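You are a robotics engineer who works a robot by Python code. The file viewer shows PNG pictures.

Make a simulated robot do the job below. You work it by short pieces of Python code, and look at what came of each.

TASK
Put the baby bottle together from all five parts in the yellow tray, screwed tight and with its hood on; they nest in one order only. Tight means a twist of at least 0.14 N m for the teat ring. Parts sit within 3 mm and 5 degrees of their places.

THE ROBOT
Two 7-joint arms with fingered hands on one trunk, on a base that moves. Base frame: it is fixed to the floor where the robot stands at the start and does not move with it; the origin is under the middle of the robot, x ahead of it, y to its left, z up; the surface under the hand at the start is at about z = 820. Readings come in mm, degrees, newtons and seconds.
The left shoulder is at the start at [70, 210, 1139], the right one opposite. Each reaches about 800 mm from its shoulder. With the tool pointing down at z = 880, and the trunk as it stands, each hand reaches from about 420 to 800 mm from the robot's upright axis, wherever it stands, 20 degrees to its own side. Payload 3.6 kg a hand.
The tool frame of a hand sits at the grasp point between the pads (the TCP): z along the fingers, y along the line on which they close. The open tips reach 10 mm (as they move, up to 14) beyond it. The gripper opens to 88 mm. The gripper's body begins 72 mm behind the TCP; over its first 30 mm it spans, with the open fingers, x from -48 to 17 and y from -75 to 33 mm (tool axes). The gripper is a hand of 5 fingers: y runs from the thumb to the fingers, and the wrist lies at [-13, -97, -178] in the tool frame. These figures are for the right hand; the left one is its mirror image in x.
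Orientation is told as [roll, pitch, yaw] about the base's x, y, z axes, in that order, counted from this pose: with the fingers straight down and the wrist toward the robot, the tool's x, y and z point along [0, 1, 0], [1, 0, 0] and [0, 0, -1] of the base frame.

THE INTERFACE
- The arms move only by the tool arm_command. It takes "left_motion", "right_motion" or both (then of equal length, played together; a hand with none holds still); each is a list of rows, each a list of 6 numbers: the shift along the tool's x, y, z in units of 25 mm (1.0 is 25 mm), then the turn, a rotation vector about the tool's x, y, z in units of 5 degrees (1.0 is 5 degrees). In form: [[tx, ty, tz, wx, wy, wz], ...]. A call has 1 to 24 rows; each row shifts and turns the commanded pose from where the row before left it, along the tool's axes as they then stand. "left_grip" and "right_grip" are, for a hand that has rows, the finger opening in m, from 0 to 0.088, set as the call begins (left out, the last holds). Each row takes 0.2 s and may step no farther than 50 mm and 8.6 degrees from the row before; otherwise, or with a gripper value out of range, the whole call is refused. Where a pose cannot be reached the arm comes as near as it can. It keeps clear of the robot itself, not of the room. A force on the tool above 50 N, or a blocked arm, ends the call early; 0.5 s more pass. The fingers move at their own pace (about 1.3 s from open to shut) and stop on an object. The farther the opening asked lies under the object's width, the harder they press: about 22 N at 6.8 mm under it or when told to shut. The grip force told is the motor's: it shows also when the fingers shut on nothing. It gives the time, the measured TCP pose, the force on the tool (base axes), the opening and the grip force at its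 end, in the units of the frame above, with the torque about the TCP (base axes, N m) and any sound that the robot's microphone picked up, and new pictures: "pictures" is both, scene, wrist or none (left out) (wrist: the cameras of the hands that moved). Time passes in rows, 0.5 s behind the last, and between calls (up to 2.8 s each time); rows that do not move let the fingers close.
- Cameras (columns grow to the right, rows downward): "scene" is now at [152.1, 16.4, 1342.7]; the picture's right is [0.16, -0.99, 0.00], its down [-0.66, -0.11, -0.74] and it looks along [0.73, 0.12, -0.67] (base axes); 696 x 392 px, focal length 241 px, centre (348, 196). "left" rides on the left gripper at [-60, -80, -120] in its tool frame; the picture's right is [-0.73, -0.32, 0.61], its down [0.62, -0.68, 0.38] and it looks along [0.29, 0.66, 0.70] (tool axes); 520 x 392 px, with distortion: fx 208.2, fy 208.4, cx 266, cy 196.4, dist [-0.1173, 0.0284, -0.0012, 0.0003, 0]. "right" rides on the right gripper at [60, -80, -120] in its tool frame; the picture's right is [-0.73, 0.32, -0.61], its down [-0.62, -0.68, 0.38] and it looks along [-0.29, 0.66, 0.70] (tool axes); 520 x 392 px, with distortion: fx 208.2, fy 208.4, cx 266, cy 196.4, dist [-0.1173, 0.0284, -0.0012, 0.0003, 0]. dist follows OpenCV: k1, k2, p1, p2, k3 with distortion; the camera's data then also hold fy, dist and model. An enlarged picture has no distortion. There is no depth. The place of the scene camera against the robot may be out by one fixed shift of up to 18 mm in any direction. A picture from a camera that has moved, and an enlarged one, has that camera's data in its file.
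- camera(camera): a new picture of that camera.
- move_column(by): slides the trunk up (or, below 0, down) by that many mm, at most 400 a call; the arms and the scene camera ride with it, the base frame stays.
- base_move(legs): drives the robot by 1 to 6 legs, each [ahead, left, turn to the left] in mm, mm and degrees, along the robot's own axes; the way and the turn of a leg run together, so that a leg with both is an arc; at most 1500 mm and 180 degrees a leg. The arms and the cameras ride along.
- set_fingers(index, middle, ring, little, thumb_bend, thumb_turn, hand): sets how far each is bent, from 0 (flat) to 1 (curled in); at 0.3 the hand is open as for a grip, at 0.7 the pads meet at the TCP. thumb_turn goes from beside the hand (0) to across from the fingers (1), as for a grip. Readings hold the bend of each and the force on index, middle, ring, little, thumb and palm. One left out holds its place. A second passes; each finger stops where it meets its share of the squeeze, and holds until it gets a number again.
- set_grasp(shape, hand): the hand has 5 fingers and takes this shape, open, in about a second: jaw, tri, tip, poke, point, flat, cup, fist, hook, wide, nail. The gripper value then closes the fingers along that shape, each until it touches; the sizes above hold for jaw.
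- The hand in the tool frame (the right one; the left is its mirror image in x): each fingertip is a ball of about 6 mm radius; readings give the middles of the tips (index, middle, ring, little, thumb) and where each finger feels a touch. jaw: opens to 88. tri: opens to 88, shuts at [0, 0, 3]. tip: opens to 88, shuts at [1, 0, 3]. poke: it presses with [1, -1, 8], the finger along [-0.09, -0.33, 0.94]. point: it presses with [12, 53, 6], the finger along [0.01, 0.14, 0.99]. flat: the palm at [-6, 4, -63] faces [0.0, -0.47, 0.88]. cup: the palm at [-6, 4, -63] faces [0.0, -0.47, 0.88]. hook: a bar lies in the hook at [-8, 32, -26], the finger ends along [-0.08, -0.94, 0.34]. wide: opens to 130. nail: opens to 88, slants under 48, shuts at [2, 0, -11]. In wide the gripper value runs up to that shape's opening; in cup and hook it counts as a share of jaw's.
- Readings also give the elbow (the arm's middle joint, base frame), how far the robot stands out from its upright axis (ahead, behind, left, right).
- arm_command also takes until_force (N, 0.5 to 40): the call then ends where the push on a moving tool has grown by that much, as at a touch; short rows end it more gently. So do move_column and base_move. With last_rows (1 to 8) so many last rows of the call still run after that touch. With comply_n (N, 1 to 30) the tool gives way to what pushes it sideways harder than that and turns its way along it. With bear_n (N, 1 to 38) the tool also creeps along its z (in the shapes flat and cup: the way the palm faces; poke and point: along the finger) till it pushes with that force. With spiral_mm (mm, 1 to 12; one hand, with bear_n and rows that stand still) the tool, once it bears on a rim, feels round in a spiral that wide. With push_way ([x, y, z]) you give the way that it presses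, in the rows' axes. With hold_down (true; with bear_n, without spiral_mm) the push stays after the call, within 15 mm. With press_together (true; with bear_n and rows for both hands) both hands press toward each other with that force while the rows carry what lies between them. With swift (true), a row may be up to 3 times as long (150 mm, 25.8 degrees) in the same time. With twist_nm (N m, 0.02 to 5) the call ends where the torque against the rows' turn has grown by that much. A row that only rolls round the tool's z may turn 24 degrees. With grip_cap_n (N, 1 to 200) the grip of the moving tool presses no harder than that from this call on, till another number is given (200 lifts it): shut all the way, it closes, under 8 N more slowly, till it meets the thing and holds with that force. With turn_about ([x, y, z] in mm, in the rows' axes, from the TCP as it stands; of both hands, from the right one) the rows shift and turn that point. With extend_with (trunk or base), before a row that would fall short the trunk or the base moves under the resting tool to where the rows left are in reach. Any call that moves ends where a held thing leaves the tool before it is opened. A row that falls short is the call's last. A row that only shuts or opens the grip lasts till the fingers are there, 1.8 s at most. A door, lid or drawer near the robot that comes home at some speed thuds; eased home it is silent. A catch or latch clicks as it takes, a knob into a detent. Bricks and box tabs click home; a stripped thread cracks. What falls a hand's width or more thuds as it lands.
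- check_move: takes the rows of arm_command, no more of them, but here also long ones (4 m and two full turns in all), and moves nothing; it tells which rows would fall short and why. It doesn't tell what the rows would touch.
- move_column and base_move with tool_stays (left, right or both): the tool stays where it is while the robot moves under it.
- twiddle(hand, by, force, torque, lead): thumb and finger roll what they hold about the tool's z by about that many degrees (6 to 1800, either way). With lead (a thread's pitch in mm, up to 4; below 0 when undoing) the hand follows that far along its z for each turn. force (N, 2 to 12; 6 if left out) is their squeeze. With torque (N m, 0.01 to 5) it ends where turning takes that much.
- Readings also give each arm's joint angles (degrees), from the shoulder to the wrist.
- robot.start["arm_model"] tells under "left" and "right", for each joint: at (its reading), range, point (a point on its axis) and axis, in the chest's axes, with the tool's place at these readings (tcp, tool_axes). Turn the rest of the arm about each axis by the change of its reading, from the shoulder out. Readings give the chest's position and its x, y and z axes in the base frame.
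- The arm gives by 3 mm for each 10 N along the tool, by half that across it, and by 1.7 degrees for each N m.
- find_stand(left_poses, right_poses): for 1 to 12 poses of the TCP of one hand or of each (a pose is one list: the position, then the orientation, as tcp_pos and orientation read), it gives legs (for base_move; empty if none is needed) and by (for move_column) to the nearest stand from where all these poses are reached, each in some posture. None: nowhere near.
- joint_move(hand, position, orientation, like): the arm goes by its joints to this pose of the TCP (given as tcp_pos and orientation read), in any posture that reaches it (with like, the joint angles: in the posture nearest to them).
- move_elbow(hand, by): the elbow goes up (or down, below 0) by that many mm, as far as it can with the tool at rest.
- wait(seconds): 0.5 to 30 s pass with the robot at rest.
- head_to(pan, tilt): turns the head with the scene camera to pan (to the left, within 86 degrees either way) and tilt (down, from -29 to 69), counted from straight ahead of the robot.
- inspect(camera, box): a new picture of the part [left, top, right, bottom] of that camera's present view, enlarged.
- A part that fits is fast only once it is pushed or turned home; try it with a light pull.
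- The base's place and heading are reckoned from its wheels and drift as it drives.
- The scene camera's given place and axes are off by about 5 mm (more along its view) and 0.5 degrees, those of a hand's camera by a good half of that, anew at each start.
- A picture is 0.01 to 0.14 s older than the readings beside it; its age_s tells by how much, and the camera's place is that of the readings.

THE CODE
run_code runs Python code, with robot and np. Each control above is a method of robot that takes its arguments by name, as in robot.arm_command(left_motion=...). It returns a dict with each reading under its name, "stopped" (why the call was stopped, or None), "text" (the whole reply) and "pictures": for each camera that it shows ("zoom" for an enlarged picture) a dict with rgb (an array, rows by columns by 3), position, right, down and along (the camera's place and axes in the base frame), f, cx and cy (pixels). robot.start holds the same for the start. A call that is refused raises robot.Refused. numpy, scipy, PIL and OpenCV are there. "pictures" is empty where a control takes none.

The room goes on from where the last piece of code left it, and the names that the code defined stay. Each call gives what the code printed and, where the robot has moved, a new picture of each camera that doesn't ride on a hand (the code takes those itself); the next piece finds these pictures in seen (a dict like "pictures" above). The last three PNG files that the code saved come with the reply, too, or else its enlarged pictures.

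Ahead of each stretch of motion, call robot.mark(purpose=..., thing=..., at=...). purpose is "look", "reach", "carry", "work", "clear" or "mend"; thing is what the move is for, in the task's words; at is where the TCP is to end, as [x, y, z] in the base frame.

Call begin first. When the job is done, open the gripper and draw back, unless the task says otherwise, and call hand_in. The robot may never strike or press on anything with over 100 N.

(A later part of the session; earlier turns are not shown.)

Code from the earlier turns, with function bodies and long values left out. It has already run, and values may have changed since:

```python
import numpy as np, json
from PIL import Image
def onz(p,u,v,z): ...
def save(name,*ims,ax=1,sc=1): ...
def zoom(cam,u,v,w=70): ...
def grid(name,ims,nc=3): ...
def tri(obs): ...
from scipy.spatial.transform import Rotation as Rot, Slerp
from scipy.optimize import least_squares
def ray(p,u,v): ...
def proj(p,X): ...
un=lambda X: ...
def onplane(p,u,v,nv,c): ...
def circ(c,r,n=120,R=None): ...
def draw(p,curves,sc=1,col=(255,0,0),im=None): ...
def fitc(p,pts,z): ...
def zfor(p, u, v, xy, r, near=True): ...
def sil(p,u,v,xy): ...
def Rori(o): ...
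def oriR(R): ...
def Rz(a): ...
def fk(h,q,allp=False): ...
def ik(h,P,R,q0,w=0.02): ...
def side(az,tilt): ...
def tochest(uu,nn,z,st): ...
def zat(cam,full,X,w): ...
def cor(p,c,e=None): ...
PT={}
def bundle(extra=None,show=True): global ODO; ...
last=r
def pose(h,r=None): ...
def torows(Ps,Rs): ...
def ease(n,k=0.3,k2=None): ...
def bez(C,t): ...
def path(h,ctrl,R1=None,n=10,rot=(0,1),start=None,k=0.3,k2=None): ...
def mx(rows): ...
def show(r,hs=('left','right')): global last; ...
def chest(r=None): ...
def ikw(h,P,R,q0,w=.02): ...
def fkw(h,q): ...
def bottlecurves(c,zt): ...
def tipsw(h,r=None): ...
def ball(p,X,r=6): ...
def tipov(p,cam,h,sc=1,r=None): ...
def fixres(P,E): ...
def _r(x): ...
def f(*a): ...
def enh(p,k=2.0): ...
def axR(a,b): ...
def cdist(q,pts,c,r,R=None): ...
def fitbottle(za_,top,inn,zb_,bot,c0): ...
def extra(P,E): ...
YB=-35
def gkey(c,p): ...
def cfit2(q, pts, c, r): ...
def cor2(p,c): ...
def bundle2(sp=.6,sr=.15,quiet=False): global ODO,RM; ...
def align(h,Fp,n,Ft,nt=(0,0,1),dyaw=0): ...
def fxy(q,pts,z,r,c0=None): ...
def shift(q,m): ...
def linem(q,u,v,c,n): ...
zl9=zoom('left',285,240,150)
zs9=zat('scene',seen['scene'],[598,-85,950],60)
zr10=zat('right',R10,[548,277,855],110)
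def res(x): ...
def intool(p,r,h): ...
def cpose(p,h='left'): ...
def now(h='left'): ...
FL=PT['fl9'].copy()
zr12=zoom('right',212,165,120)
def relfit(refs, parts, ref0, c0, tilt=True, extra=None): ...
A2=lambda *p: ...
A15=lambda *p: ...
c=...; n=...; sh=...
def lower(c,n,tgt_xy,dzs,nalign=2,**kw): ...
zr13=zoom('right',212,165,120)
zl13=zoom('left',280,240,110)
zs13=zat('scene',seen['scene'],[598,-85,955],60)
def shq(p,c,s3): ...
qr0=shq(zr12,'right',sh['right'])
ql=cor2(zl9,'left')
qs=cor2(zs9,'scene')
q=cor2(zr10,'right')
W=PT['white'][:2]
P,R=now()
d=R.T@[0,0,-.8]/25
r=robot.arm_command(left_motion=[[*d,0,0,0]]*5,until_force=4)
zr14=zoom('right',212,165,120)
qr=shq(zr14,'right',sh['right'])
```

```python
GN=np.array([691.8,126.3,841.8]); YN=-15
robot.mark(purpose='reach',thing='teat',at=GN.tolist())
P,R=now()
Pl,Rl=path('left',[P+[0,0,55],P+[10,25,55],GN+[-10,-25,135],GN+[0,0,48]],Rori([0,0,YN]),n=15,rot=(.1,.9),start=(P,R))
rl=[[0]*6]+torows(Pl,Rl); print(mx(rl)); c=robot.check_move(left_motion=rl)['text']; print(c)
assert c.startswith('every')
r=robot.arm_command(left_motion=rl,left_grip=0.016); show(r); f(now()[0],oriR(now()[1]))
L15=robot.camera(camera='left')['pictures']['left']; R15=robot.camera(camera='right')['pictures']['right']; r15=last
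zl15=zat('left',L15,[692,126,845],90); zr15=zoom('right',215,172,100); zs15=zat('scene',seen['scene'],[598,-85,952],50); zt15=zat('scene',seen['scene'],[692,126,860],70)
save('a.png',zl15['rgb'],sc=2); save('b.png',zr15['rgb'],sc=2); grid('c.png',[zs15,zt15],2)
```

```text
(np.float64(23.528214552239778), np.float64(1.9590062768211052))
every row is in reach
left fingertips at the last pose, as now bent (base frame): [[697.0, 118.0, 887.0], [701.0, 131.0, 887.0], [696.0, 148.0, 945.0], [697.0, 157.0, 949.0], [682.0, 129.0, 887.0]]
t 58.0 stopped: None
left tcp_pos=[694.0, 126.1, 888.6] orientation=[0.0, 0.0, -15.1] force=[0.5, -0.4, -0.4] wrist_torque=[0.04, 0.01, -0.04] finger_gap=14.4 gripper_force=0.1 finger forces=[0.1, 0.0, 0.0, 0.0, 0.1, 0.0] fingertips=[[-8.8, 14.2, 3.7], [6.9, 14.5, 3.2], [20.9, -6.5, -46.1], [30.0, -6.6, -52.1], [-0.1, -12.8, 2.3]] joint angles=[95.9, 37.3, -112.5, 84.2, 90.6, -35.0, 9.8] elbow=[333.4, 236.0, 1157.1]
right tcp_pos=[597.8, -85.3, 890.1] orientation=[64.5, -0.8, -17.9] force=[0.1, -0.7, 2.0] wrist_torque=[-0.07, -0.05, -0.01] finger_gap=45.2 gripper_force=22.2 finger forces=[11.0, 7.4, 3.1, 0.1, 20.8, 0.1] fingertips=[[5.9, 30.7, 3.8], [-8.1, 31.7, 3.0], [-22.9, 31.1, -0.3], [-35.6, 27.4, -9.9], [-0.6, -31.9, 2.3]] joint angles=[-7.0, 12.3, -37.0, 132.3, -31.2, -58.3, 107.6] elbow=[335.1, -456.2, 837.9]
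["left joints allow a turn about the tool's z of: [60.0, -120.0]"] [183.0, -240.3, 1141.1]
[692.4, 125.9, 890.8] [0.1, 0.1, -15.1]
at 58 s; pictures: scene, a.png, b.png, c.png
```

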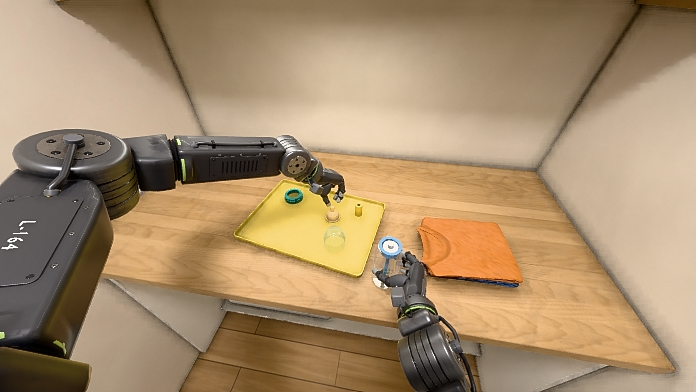

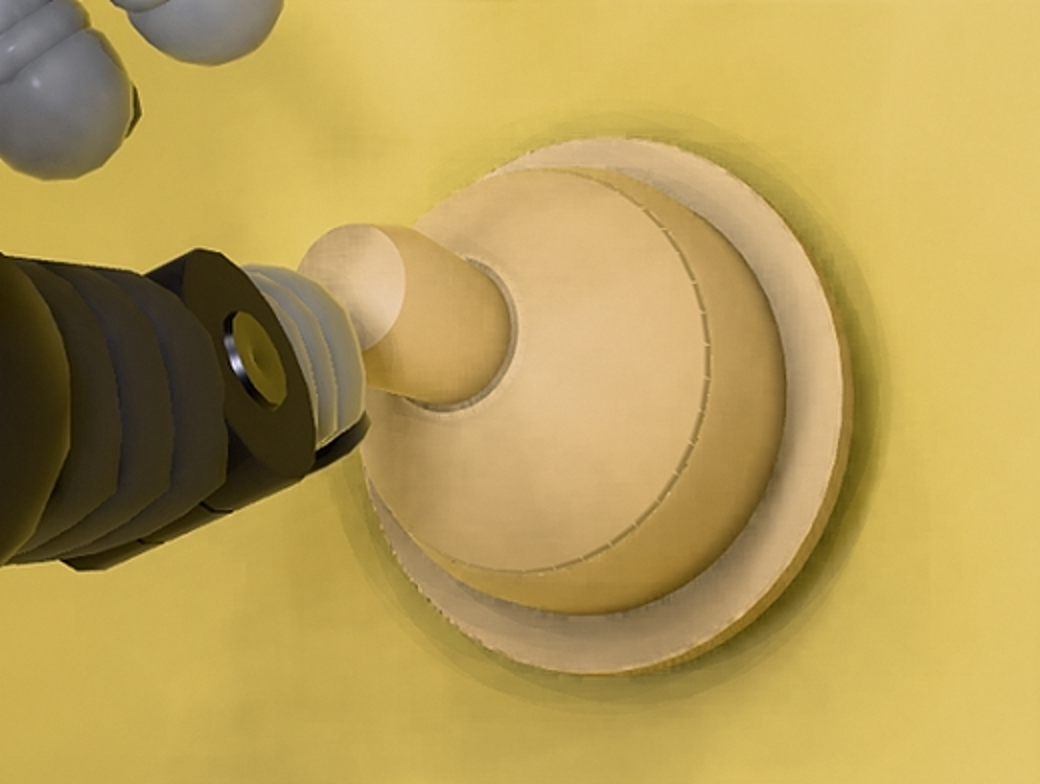

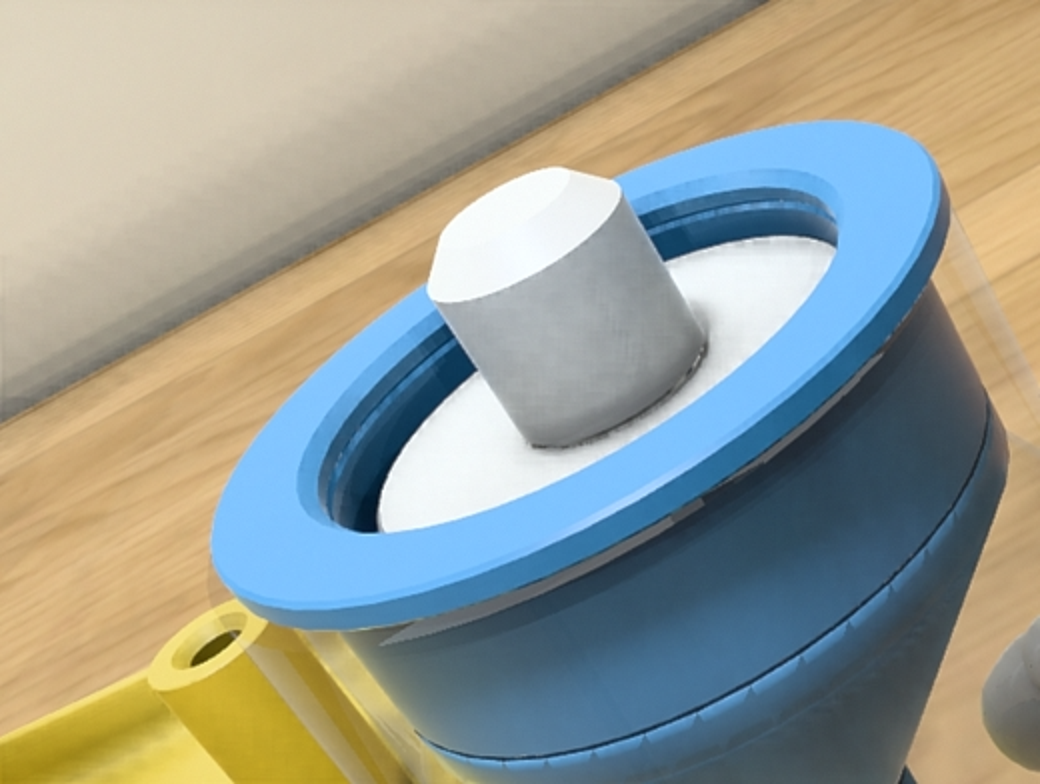

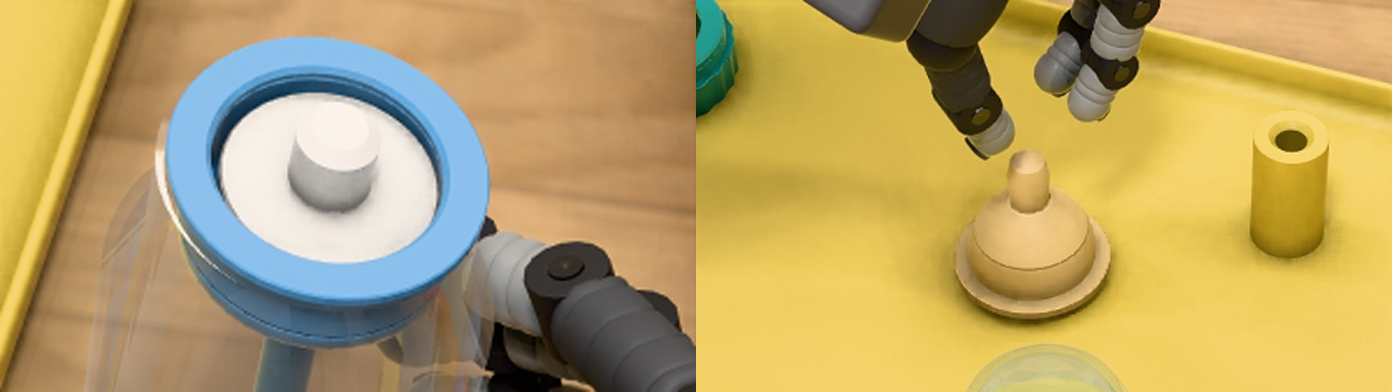

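```python
q=cor(zl15,'left')
e=A2((520,157),(610,138),(710,160),(790,235),(835,340),(838,430),(805,540),(740,620),(650,666),(560,670),(470,635),(400,560),(368,490))
for r_ in (22.3,22.7): s_=least_squares(lambda c:cdist(q,e,c,r_),[692,126,831]); f(r_,s_.x,s_.fun)
tp=onz(q,352/2,287/2,869.4); f('tip',tp); c_,r_,_=fitc(q,e,831); f(c_,r_)
f('cyl r',fitc(q,A2((700,215),(760,285),(787,400),(760,500),(690,585),(600,614),(520,605)),831),'cone base',fitc(q,A2((600,182),(665,230),(708,340),(690,455),(620,540),(520,573),(440,558)),842.5))
```

```text
22.3 [688.6, 126.2, 834.5] [0.0, 0.0, 0.2, -0.2, -0.1, -0.1, 0.1, 0.2, 0.1, -0.1, -0.1, -0.1, 0.1]
22.7 [690.3, 126.8, 831.3] [0.0, 0.0, 0.2, -0.2, -0.1, -0.1, 0.1, 0.2, 0.1, -0.1, -0.1, -0.1, 0.1]
tip [690.2, 126.4, 869.4]
[690.4, 126.8] 22.7
cyl r [[690.7, 126.9], 18.4, 0.1] cone base [[690.5, 126.9], 16.7, 0.1]
at 58 s; pictures: none, as the robot has not moved
```

```python
GN=np.array([691.0,126.6,841.6])
P,R=now()
Pl,Rl=path('left',[GN+[0,0,20],GN],Rori([0,0,YN]),n=7,start=(P,R),k=.5,k2=.3)
r=robot.arm_command(left_motion=torows(Pl,Rl),left_grip=0.05); show(r,['left']); P,R=now(); f(P,oriR(R))
zl=zoom('left',280,240,130); q=cor(zl,'left')
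Image.fromarray(draw(q,[circ([690.5,126.7,831],22.7)],2)).save('a.png')
```

```text
t 60.0 stopped: None
left tcp_pos=[692.6, 127.7, 840.6] orientation=[0.1, 0.0, -15.1] force=[-0.3, 0.6, 0.6] wrist_torque=[0.0, 0.02, 0.0] finger_gap=49.0 gripper_force=0.0 finger forces=[0.1, 0.1, 0.0, 0.1, 0.0, 0.0] fingertips=[[-7.5, 30.9, 4.1], [7.0, 31.6, 2.9], [20.9, -6.5, -46.1], [30.0, -6.6, -52.1], [0.3, -31.7, 2.9]] joint angles=[90.8, 35.7, -114.4, 81.2, 87.8, -29.8, 10.2] elbow=[338.8, 232.1, 1135.8]
["left joints allow a turn about the tool's z of: [0.0, 0.0]"] [184.2, -241.5, 1142.2]
[691.9, 126.4, 841.6] [0.1, 0.1, -15.1]
at 60 s; pictures: scene, a.png
```

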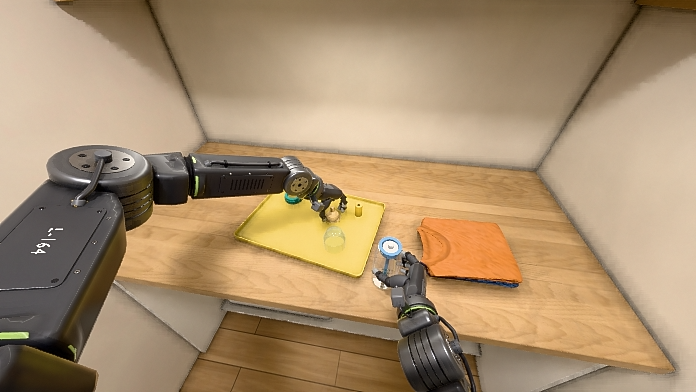

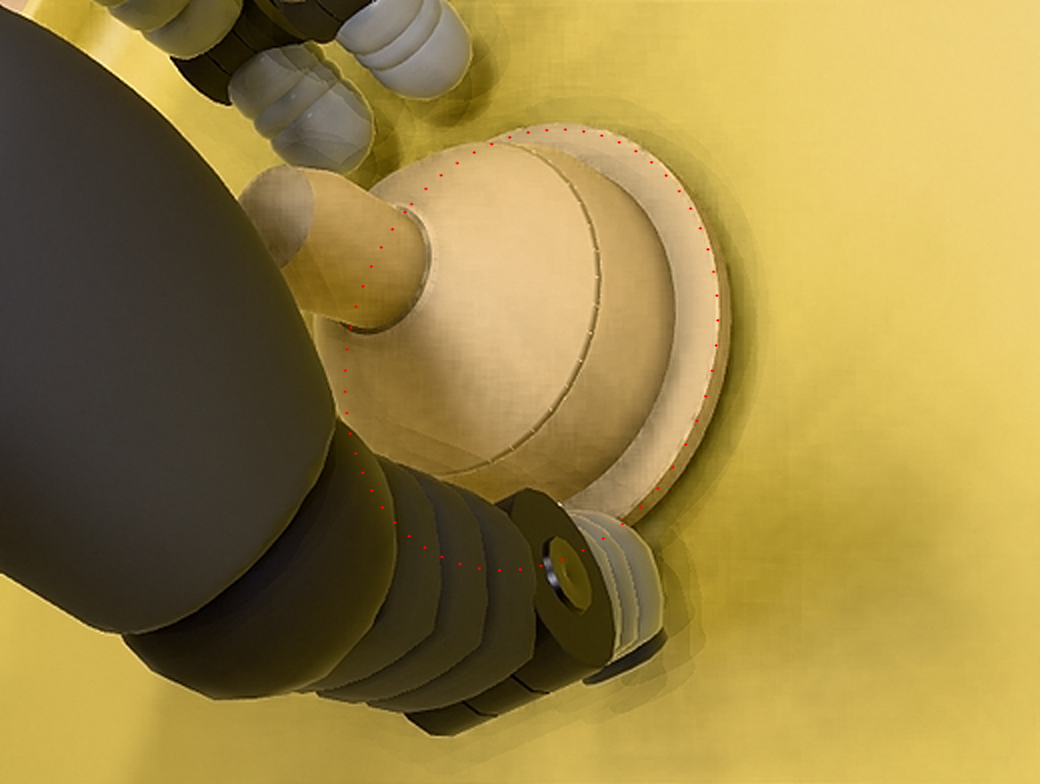

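```python
r=robot.arm_command(left_motion=[[0]*6]*7,left_grip=0.0,grip_cap_n=8); show(r,['left']); print(r.get('left_touch'))
zl=zoom('left',280,240,130); q=cor(zl,'left'); zs=zat('scene',seen['scene'],[692,126,850],60)
Image.fromarray(draw(q,[circ([690.5,126.7,831],22.7)],2)).save('a.png'); save('b.png',zs['rgb'],sc=1.5)
```

```text
t 62.5 stopped: None
left tcp_pos=[692.7, 126.6, 840.5] orientation=[0.1, 0.0, -15.1] force=[0.9, 0.5, 1.1] wrist_torque=[-0.01, -0.03, -0.02] finger_gap=29.6 gripper_force=5.4 finger forces=[2.4, 2.9, 0.0, 0.0, 4.8, 0.0] fingertips=[[-8.5, 19.2, 4.0], [6.9, 20.1, 3.0], [21.3, -4.2, -54.4], [31.3, -5.0, -58.6], [0.2, -22.8, 1.7]] joint angles=[90.9, 35.8, -114.4, 81.4, 87.5, -29.8, 10.5] elbow=[338.8, 232.1, 1135.8]
["left joints allow a turn about the tool's z of: [0.0, 0.0]"] [184.1, -241.5, 1142.2]
[[-6.2, 15.7, 5.1], [5.5, 16.3, 3.8], None, None, [0.5, -17.5, 3.7]]
at 63 s; pictures: scene, a.png, b.png
```

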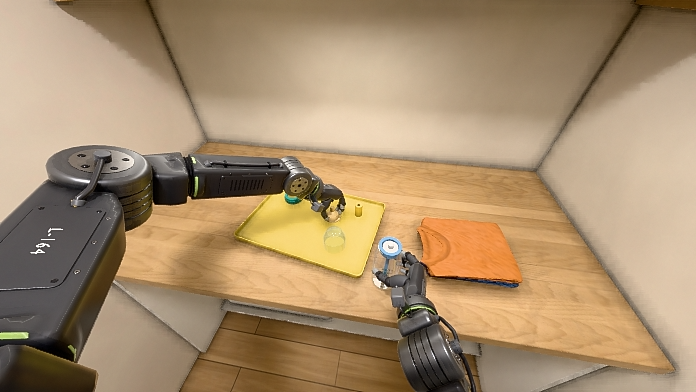

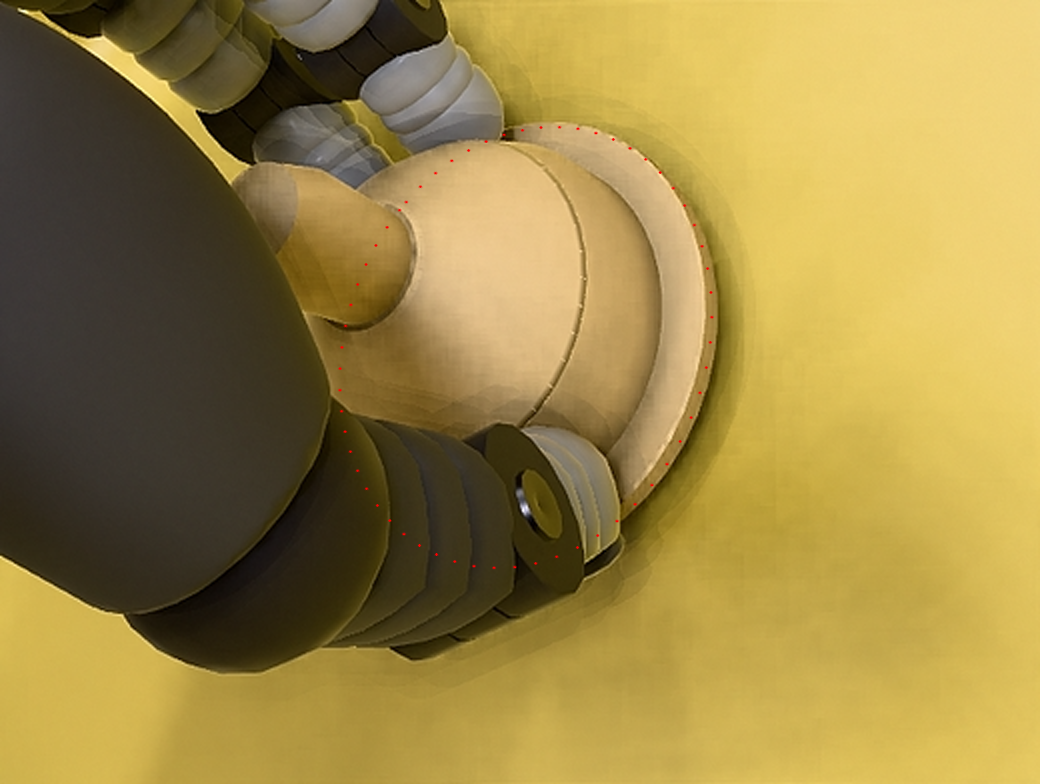

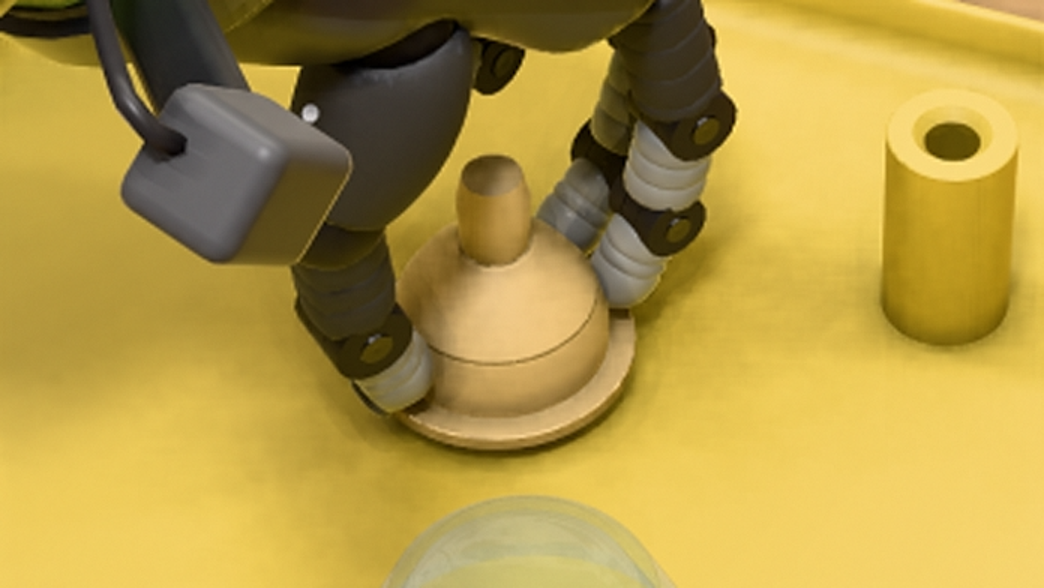

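```python
P,R=now(); RT=Rori([0,0,YB]); E=np.r_[FL[:2],979]-RT@[0,-1,0]
robot.mark(purpose='carry',thing='teat',at=[E[0],E[1],964])
Pl,Rl=path('left',[P+[0,0,90],P+[-5,-15,170],E+[15,35,50],E+[0,0,35],E],RT,n=17,rot=(.15,.9),start=(P,R))
rl=torows(Pl,Rl); print(mx(rl)); c=robot.check_move(left_motion=rl)['text']; print(c); f(Pl)
assert c.startswith('every')
r=robot.arm_command(left_motion=rl); show(r); print(r.get('left_touch')); f(E,now()[0],oriR(now()[1]))
zr16=zoom('right',208,165,130); zl16=zoom('left',295,245,120); zs16=zat('scene',seen['scene'],[598,-85,963],60)
save('a.png',zr16['rgb'],sc=2); save('b.png',zl16['rgb'],sc=2); save('c.png',zs16['rgb'],sc=1.5)
```

```text
(np.float64(24.379179901084512), np.float64(1.8567608773189948))
every row is in reach
left fingertips at the last pose, as now bent (base frame): [[610.0, -102.0, 975.0], [619.0, -90.0, 976.0], [607.0, -65.0, 1033.0], [612.0, -56.0, 1038.0], [579.0, -71.0, 976.0]]
[[691.6, 126.3, 841.1], [691.6, 126.2, 848.7], [691.4, 125.8, 862.9], [690.7, 124.0, 882.4], [688.8, 119.4, 904.8], [685.1, 111.0, 927.3], [679.8, 98.8, 947.6], [672.9, 83.2, 965.0], [664.8, 65.1, 979.3], [656.0, 45.4, 990.6], [646.6, 24.6, 999.2], [637.0, 3.1, 1005.3], [627.1, -18.9, 1008.9], [617.1, -41.0, 1009.6], [607.9, -61.7, 1006.4], [600.9, -77.4, 997.9], [598.0, -83.9, 986.2], [597.6, -84.7, 979.0]]
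t 66.5 stopped: None
left tcp_pos=[597.6, -84.8, 979.0] orientation=[-0.2, -0.3, -35.0] force=[-1.0, -0.4, -0.7] wrist_torque=[-0.01, -0.01, -0.01] finger_gap=28.2 gripper_force=6.1 finger forces=[2.3, 2.6, 0.1, 0.0, 4.7, 0.0] fingertips=[[-7.9, 19.2, 3.0], [6.9, 20.1, 3.0], [21.8, -3.4, -55.0], [31.3, -5.0, -58.6], [-0.3, -22.2, 3.3]] joint angles=[110.3, 30.4, -109.3, 116.9, 81.1, -41.5, 34.8] elbow=[353.1, 205.0, 1229.2]
right tcp_pos=[598.6, -84.3, 889.2] orientation=[64.5, -0.8, -17.9] force=[0.4, -0.3, 2.3] wrist_torque=[-0.09, -0.04, 0.0] finger_gap=45.2 gripper_force=22.0 finger forces=[10.9, 7.1, 3.1, 0.1, 20.5, 0.1] fingertips=[[5.9, 30.7, 3.8], [-8.1, 31.7, 3.0], [-22.9, 31.1, -0.3], [-35.6, 27.4, -9.9], [0.6, -31.3, 1.7]] joint angles=[-6.9, 12.2, -37.0, 132.4, -31.0, -58.5, 107.4] elbow=[335.9, -455.9, 834.7]
["left joints allow a turn about the tool's z of: [100.0, -130.0]"] [184.0, -241.5, 1139.5]
[[-6.3, 16.1, 4.3], [6.0, 15.7, 3.7], None, None, [1.2, -17.8, 3.6]]
[597.6, -84.7, 979.0] [596.6, -85.0, 979.0] [-0.2, -0.2, -35.0]
at 66 s; pictures: scene, a.png, b.png, c.png
```

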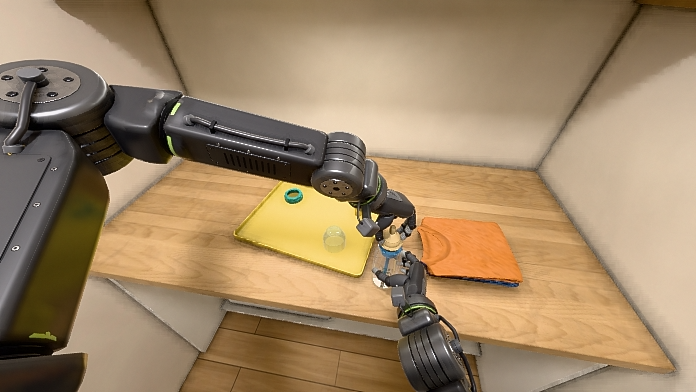

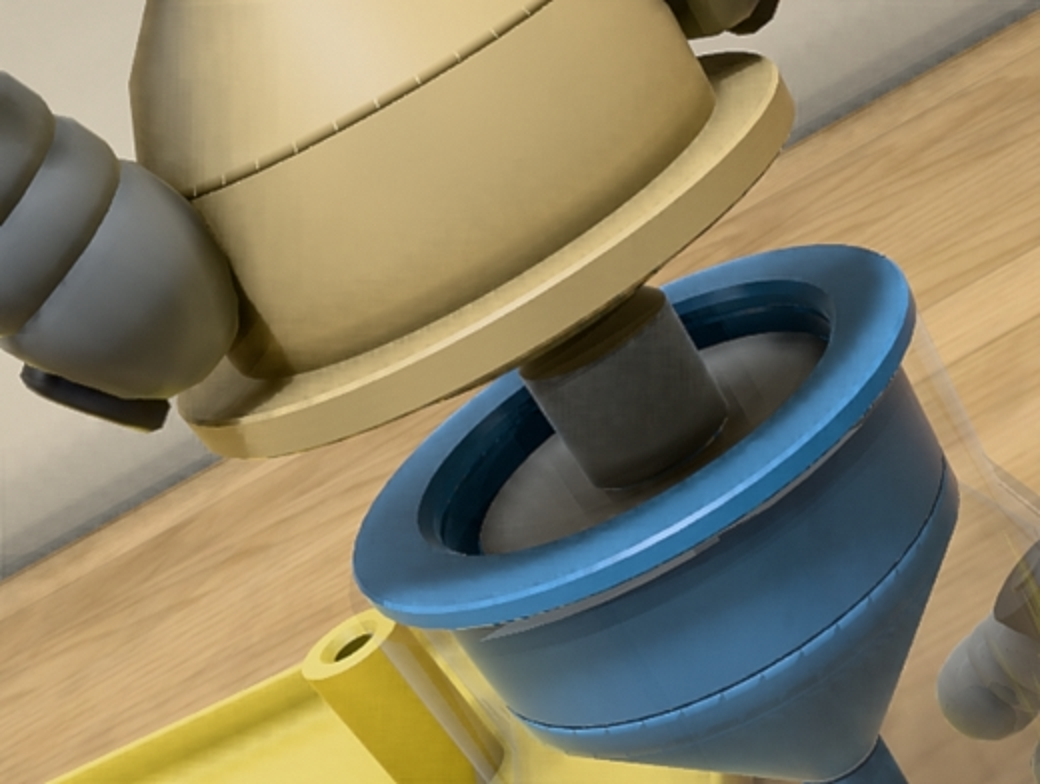

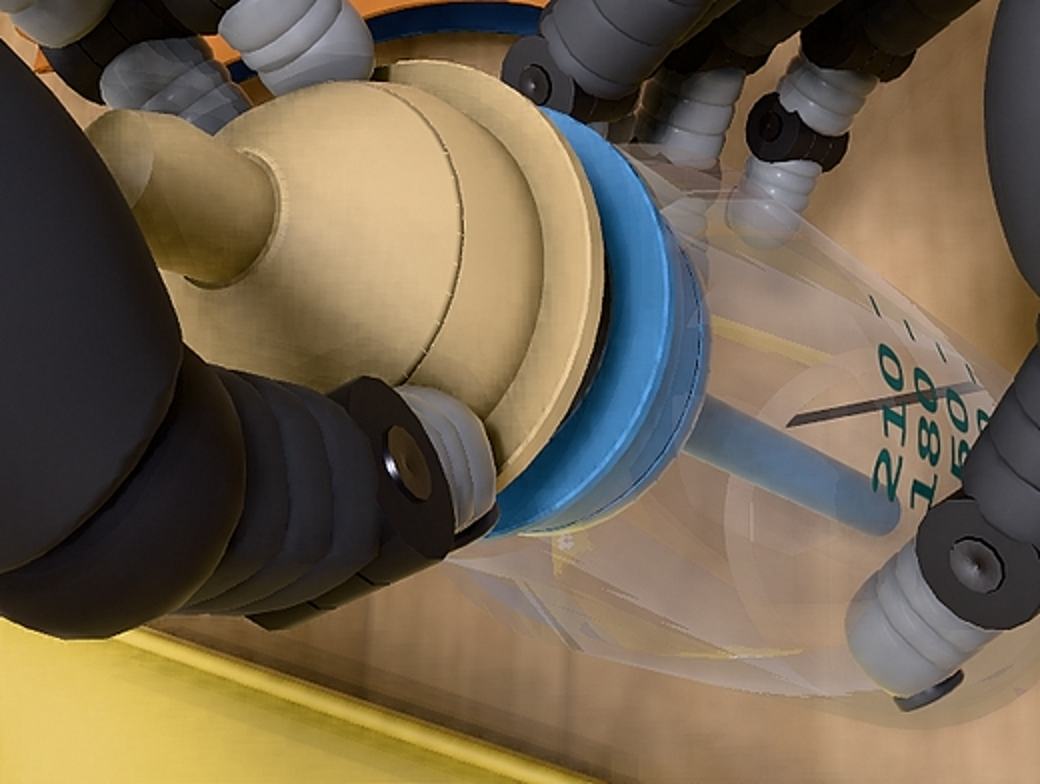

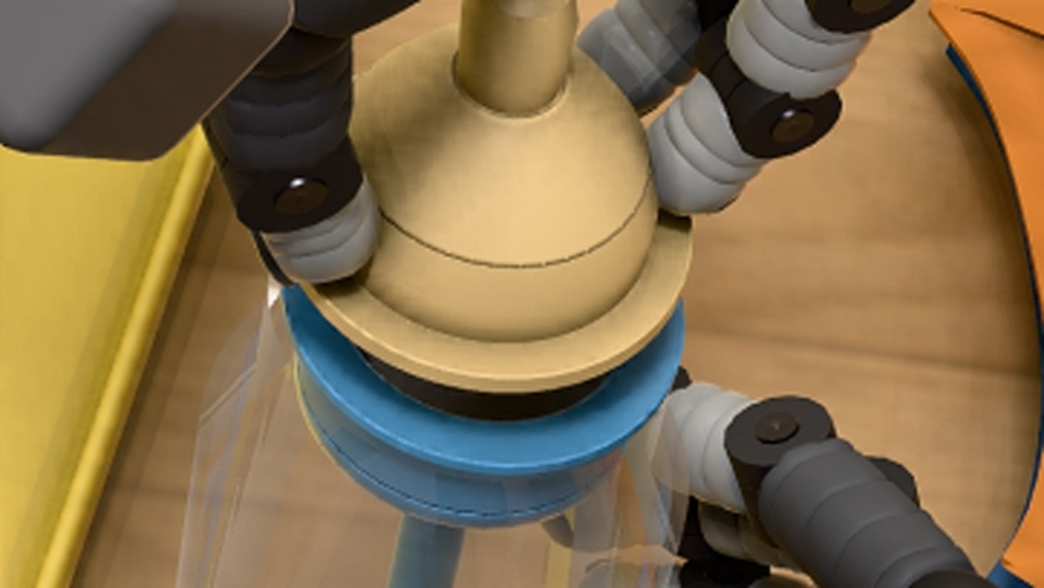

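```python
refs=dict(right=(zr16,[(A2((353,565),(372,505),(420,445),(500,378),(680,280),(780,250),(840,245),(890,260),(908,300),(890,355),(820,425),(700,510),(560,581),(450,614),(390,612),(362,592)),22.5,0)]),
 left=(zl16,[(A2((545,108),(600,137),(645,190),(668,260),(667,335),(640,415),(595,480),(540,520),(490,536)),22.5,0)]),
 scene=(zs16,[(A15((284,295),(298,345),(345,405),(420,450),(500,465),(580,453),(645,412),(680,350),(683,305)),22.5,0)]))
parts=dict(right=[(A2((178,405),(200,424),(260,420),(350,392),(450,346),(550,287),(650,218),(730,150),(778,80),(760,55)),22.6,0),(A2((215,452),(260,458),(350,436),(450,393),(550,337),(650,272),(730,205),(793,130)),22.6,-2.7)],
 left=[(A2((400,62),(460,65),(530,105),(578,180),(594,260),(584,340),(550,415),(505,470)),22.6,0)],
 scene=[(A15((305,290),(350,335),(420,366),(500,380),(580,369),(650,325),(688,265),(691,225)),22.6,0),(A15((350,345),(420,379),(500,392),(580,381),(650,338)),22.6,-2.7)])
c,n,sh=relfit(refs,parts,FL,FL+[0,0,17])
```

```text
part-ref [-1.4, 1.4, 16.6] tilt [-0.2, 1.0] shifts [0.5, 2.1, -0.9, -0.7, 1.7, -1.3, 0.3, 2.0, -1.9] rms*10 2.0 max 0.7
at 66 s; pictures: none, as the robot has not moved
```

```python
r=lower(c,n,FL[:2],[1,3,5.5,8,10,11.5,13,14,15,16,17,18],until_force=3.5)
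zr17=zoom('right',212,168,120); zl17=zoom('left',285,242,120); zs17=zat('scene',seen['scene'],[598,-85,958],60)
save('a.png',zr17['rgb'],sc=2); save('b.png',zl17['rgb'],sc=2); save('c.png',zs17['rgb'],sc=1.5)
```

```text
t 69.4 stopped: stopped in row 12 (left hand): the force on the tool changed by as much as was asked; the commanded pose now lies on the row's line, as far along as the tool got
left tcp_pos=[599.6, -85.1, 964.8] orientation=[0.6, 0.5, -34.8] force=[-0.2, -0.2, 3.3] wrist_torque=[0.04, 0.0, 0.0] finger_gap=28.6 gripper_force=7.9 finger forces=[3.4, 3.7, 0.0, 0.0, 7.5, 0.0] fingertips=[[-7.9, 19.2, 3.0], [7.3, 20.3, 2.2], [21.8, -3.4, -55.0], [31.3, -5.0, -58.6], [-0.3, -22.2, 3.3]] joint angles=[109.6, 28.8, -111.2, 116.3, 78.3, -40.8, 36.6] elbow=[357.5, 199.9, 1230.0]
right tcp_pos=[598.7, -84.2, 889.1] orientation=[64.5, -0.8, -17.9] force=[0.7, -0.3, 1.1] wrist_torque=[-0.04, -0.07, -0.03] finger_gap=45.1 gripper_force=21.9 finger forces=[11.6, 8.1, 3.9, 0.0, 22.4, 0.1] fingertips=[[5.0, 31.0, 3.2], [-8.3, 31.3, 2.2], [-22.5, 29.5, -0.2], [-35.6, 27.4, -9.9], [-0.2, -32.5, 2.3]] joint angles=[-7.0, 12.3, -37.0, 132.2, -31.1, -58.2, 107.6] elbow=[334.2, -454.3, 841.6]
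["left joints allow a turn about the tool's z of: [100.0, -130.0]", "stopped in row 12 (left hand): the force on the tool changed by as much as was asked; the commanded pose now lies on the row's line, as far along as the tool got"] [182.2, -241.6, 1141.4]
from [596.6, -85.0, 979.0] to [598.6, -85.9, 964.4] [0.6, 0.5, -34.9] sank 14.6
at 69 s; pictures: scene, a.png, b.png, c.png
```

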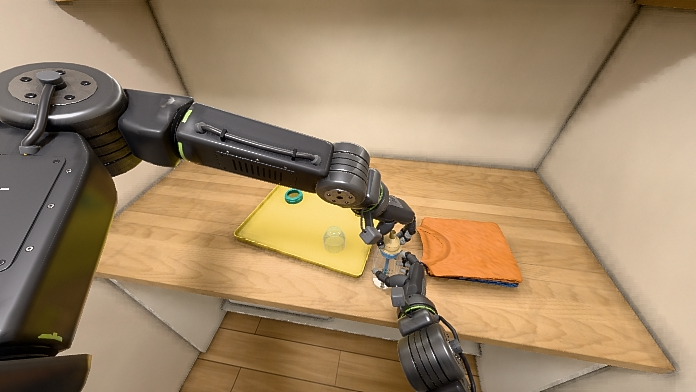

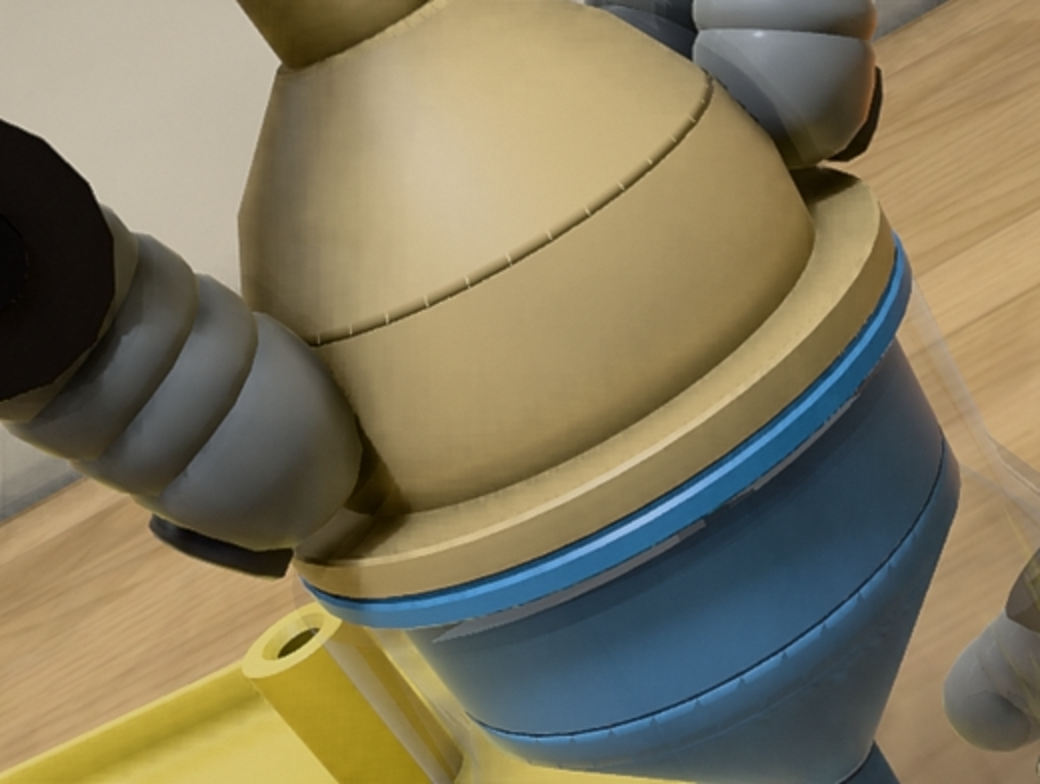

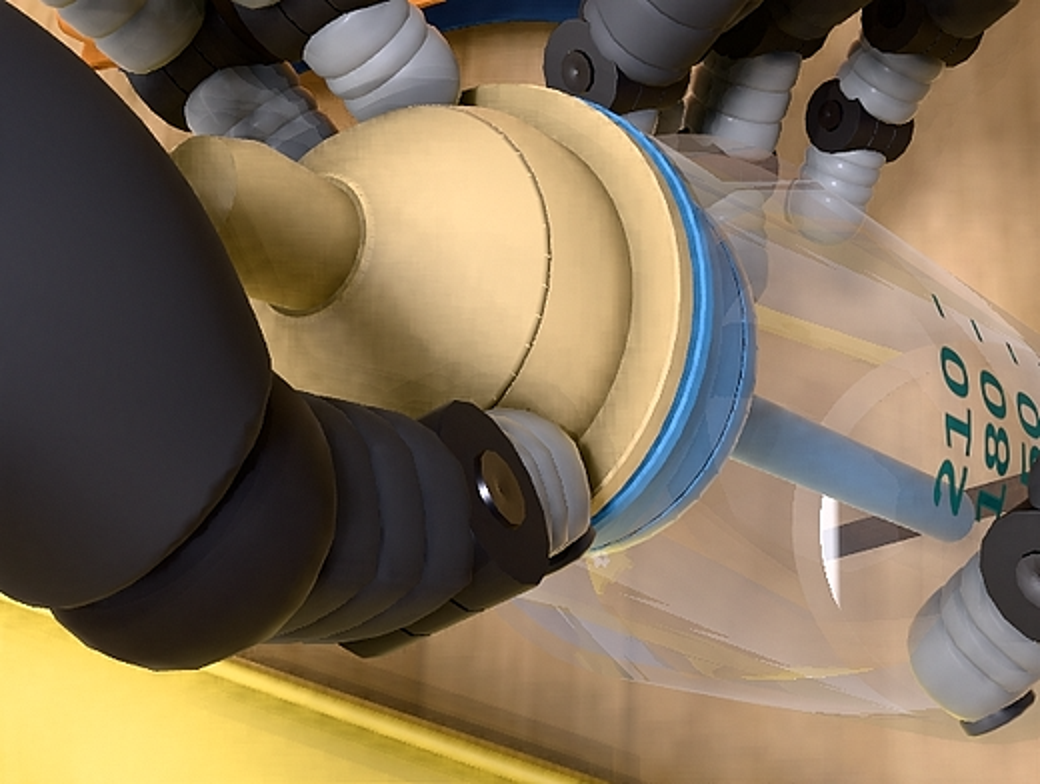

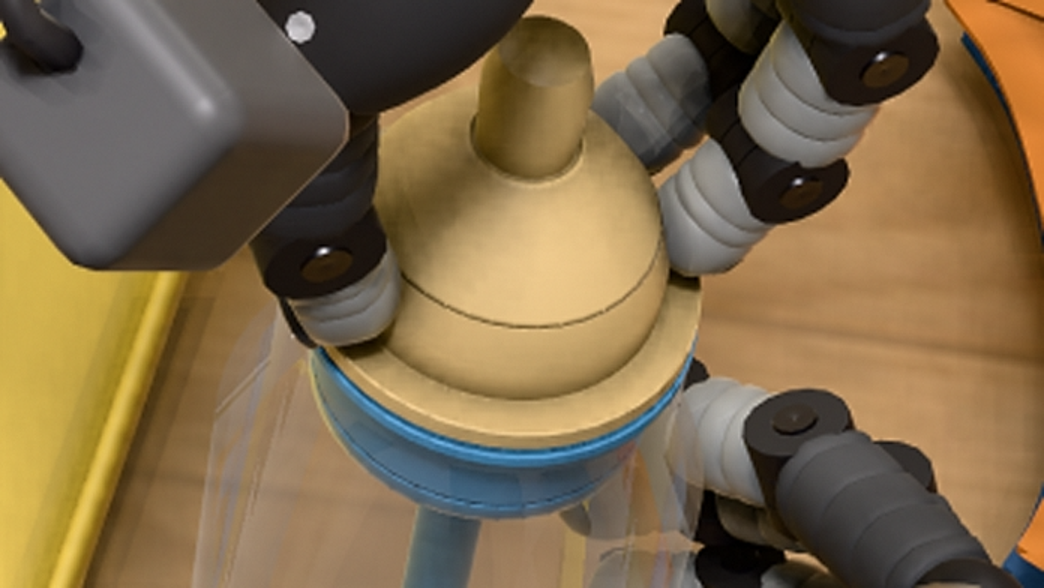

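```python
GR=np.array([692.5,277.7,836.5]); YR=5
robot.mark(purpose='reach',thing='teat ring',at=GR.tolist())
P,R=now()
Pl,Rl=path('left',[P+[0,0,85],P+[10,35,75],GR+[-15,-60,170],GR+[0,0,38]],Rori([0,0,YR]),n=18,rot=(.15,.9),start=(P,R))
rl=[[0]*6]*2+torows(Pl,Rl); print(mx(rl)); c=robot.check_move(left_motion=rl)['text']; print(c); f(Pl[:8])
assert c.startswith('every')
r=robot.arm_command(left_motion=rl,left_grip=0.072); show(r); f(now()[0],oriR(now()[1]))
L18=robot.camera(camera='left')['pictures']['left']; R18=robot.camera(camera='right')['pictures']['right']; r18=last
zl18=zat('left',L18,[692,278,838],110); zr18=zoom('right',205,160,150); zs18=zat('scene',seen['scene'],[598,-85,962],60); zt18=zat('scene',seen['scene'],[692,278,850],70)
save('a.png',zl18['rgb'],sc=2); save('b.png',zr18['rgb'],sc=2); grid('c.png',[zs18,zt18],2)
```

```text
(np.float64(30.644118817254874), np.float64(3.53483050073786))
every row is in reach
left fingertips at the last pose, as now bent (base frame): [[714.0, 272.0, 873.0], [713.0, 287.0, 874.0], [689.0, 299.0, 931.0], [686.0, 309.0, 935.0], [672.0, 276.0, 872.0]]
[[598.6, -85.9, 964.4], [598.7, -85.7, 973.7], [599.2, -83.6, 990.8], [602.2, -72.7, 1011.2], [608.7, -47.9, 1022.3], [616.4, -18.6, 1023.9], [624.1, 10.9, 1021.1], [631.6, 40.1, 1015.9]]
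t 75.0 stopped: None
left tcp_pos=[695.4, 279.1, 874.7] orientation=[0.0, -0.2, 4.7] force=[0.7, 0.4, -0.2] wrist_torque=[-0.02, 0.02, 0.02] finger_gap=72.9 gripper_force=0.1 finger forces=[0.0, 0.0, 0.1, 0.0, 0.0, 0.0] fingertips=[[-6.4, 40.9, 2.5], [6.8, 41.6, 4.3], [21.2, -5.6, -46.3], [31.2, -6.8, -52.3], [-0.5, -42.3, 2.7]] joint angles=[92.0, 40.8, -112.3, 64.7, 97.5, -34.5, 4.8] elbow=[317.0, 243.7, 1139.7]
right tcp_pos=[598.4, -83.9, 889.1] orientation=[64.4, -0.6, -17.8] force=[-0.2, 0.1, 1.9] wrist_torque=[0.0, -0.04, 0.01] finger_gap=45.1 gripper_force=22.4 finger forces=[10.9, 7.8, 3.6, 0.0, 21.7, 0.0] fingertips=[[5.0, 31.0, 3.2], [-9.0, 31.1, 3.0], [-22.5, 29.5, -0.2], [-35.6, 27.4, -9.9], [-0.2, -32.5, 2.3]] joint angles=[-7.1, 12.3, -37.0, 132.2, -31.2, -58.1, 107.7] elbow=[334.2, -454.3, 841.6]
["left joints allow a turn about the tool's z of: [40.0, -100.0]"] [183.2, -240.7, 1141.9]
[694.4, 279.2, 874.8] [-0.0, -0.2, 4.7]
at 75 s; pictures: scene, a.png, b.png, c.png
```

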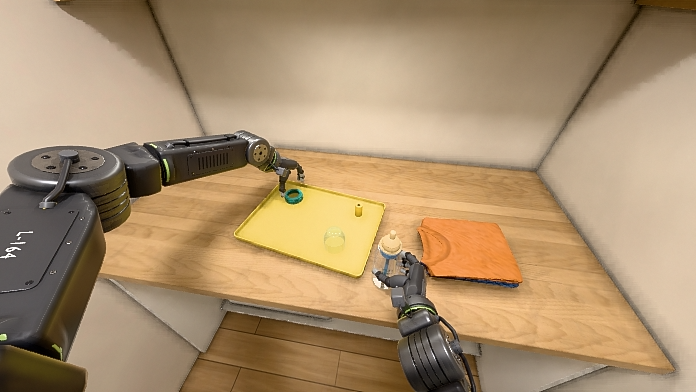

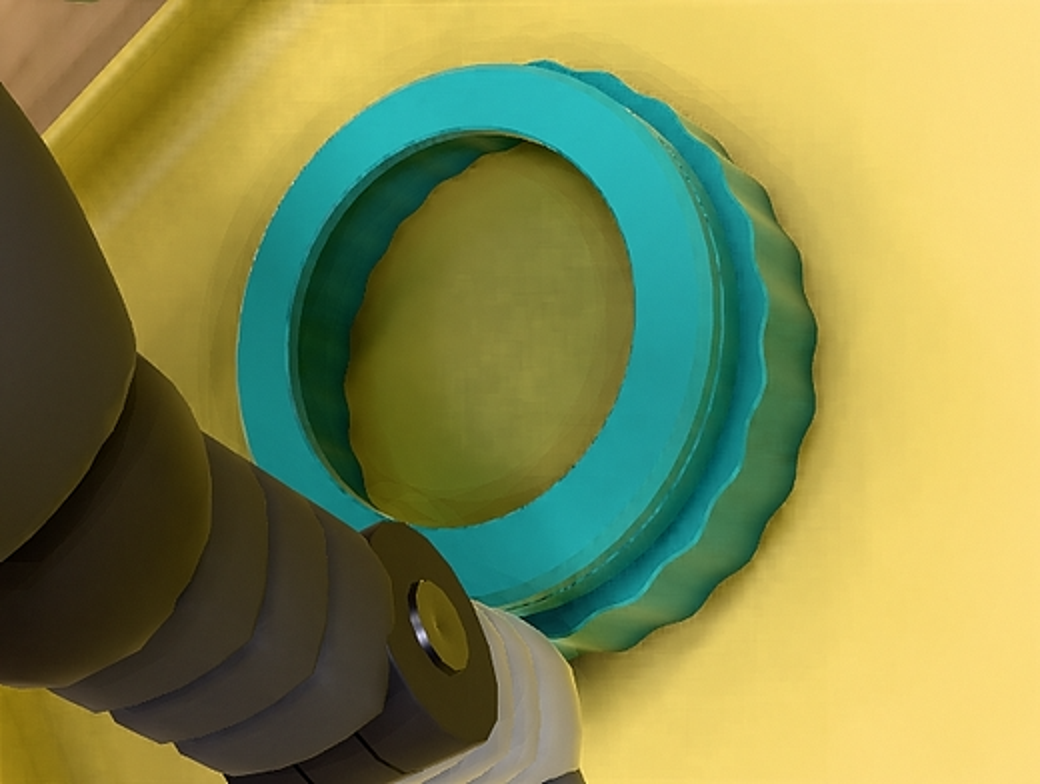

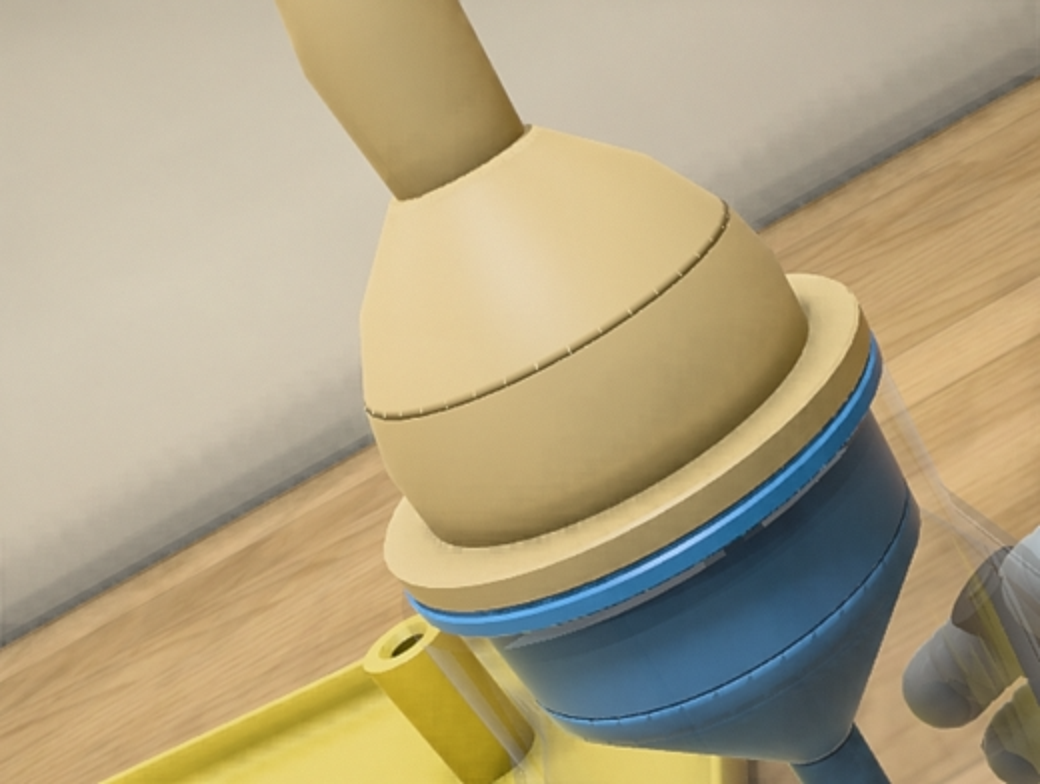

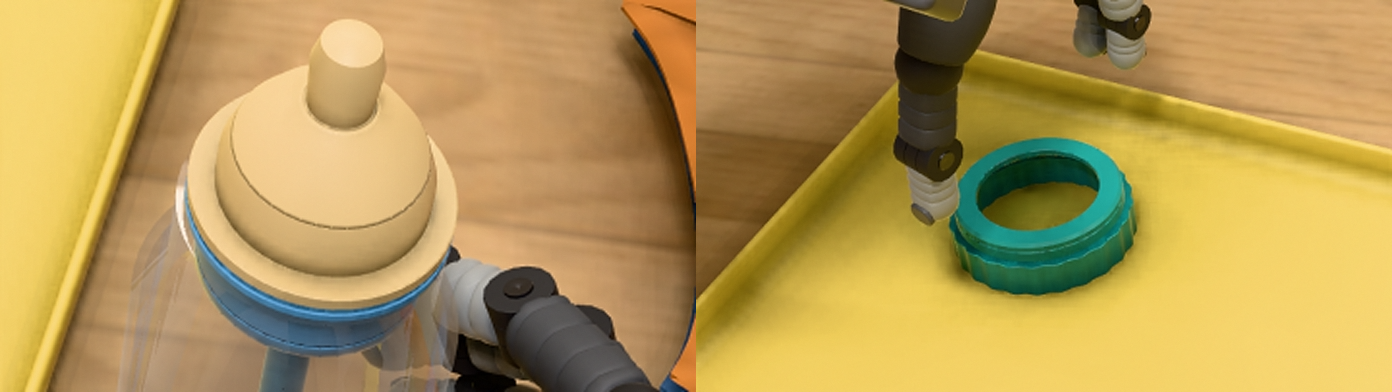

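```python
q=cor(zl18,'left')
eh=A2((289,370),(305,265),(360,180),(440,135),(510,133),(580,165),(625,230),(636,310),(610,400),(555,485),(470,525),(410,523),(320,455))
eo=A2((237,360),(255,250),(320,145),(420,77),(510,64),(600,90),(675,165),(712,280),(700,400),(640,510),(550,585),(250,455))
f('hole',fitc(q,eh,844.6),'outer',fitc(q,eo,844.3))
cR=fitc(q,eo,844.3)[0]
f('rib top',fitc(q,A2((541,61),(610,72),(665,102),(725,160),(752,222),(768,300),(766,390),(742,460),(705,525),(660,575),(620,605)),838.3))
f('rib bottom',fitc(q,A2((770,192),(802,255),(818,330),(815,410),(797,480),(755,555),(695,615),(640,645)),825.3))
cR=(cR+fitc(q,eh,844.6)[0])/2
GR=np.r_[cR+[.5,0],836.3]; f(GR)
P,R=now()
Pl,Rl=path('left',[GR+[0,0,18],GR],Rori([0,0,YR]),n=6,start=(P,R))
r=robot.arm_command(left_motion=torows(Pl,Rl)); show(r,['left']); P,R=now(); f(P,oriR(R))
zl=zoom('left',272,238,150); q=cor(zl,'left')
Image.fromarray(draw(q,[circ(np.r_[cR,844.5],26.3)],2)).save('a.png')
zs=zat('scene',seen['scene'],[692,278,840],60); save('b.png',zs['rgb'],sc=1.5)
```

```text
hole [[693.3, 279.0], 18.9, 0.2] outer [[693.2, 279.0], 25.9, 0.1]
rib top [[693.0, 278.4], 28.0, 0.1]
rib bottom [[694.1, 279.8], 29.1, 0.0]
[693.8, 279.0, 836.3]
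t 77.5 stopped: None
left tcp_pos=[693.4, 278.1, 836.1] orientation=[0.3, 0.1, 5.2] force=[-0.6, -0.2, -0.3] wrist_torque=[-0.01, 0.0, -0.02] finger_gap=72.9 gripper_force=0.1 finger forces=[0.1, 0.0, 0.1, 0.1, 0.0, 0.1] fingertips=[[-6.4, 40.9, 2.5], [6.8, 41.6, 4.3], [21.2, -5.6, -46.3], [31.2, -6.8, -52.3], [-0.5, -42.3, 2.7]] joint angles=[87.4, 39.2, -112.0, 62.1, 96.0, -31.4, 5.2] elbow=[321.1, 239.4, 1119.9]
["left joints allow a turn about the tool's z of: [0.0, 0.0]"] [183.3, -240.7, 1141.9]
[693.1, 277.7, 837.3] [0.2, 0.1, 5.2]
at 77 s; pictures: scene, a.png, b.png
```

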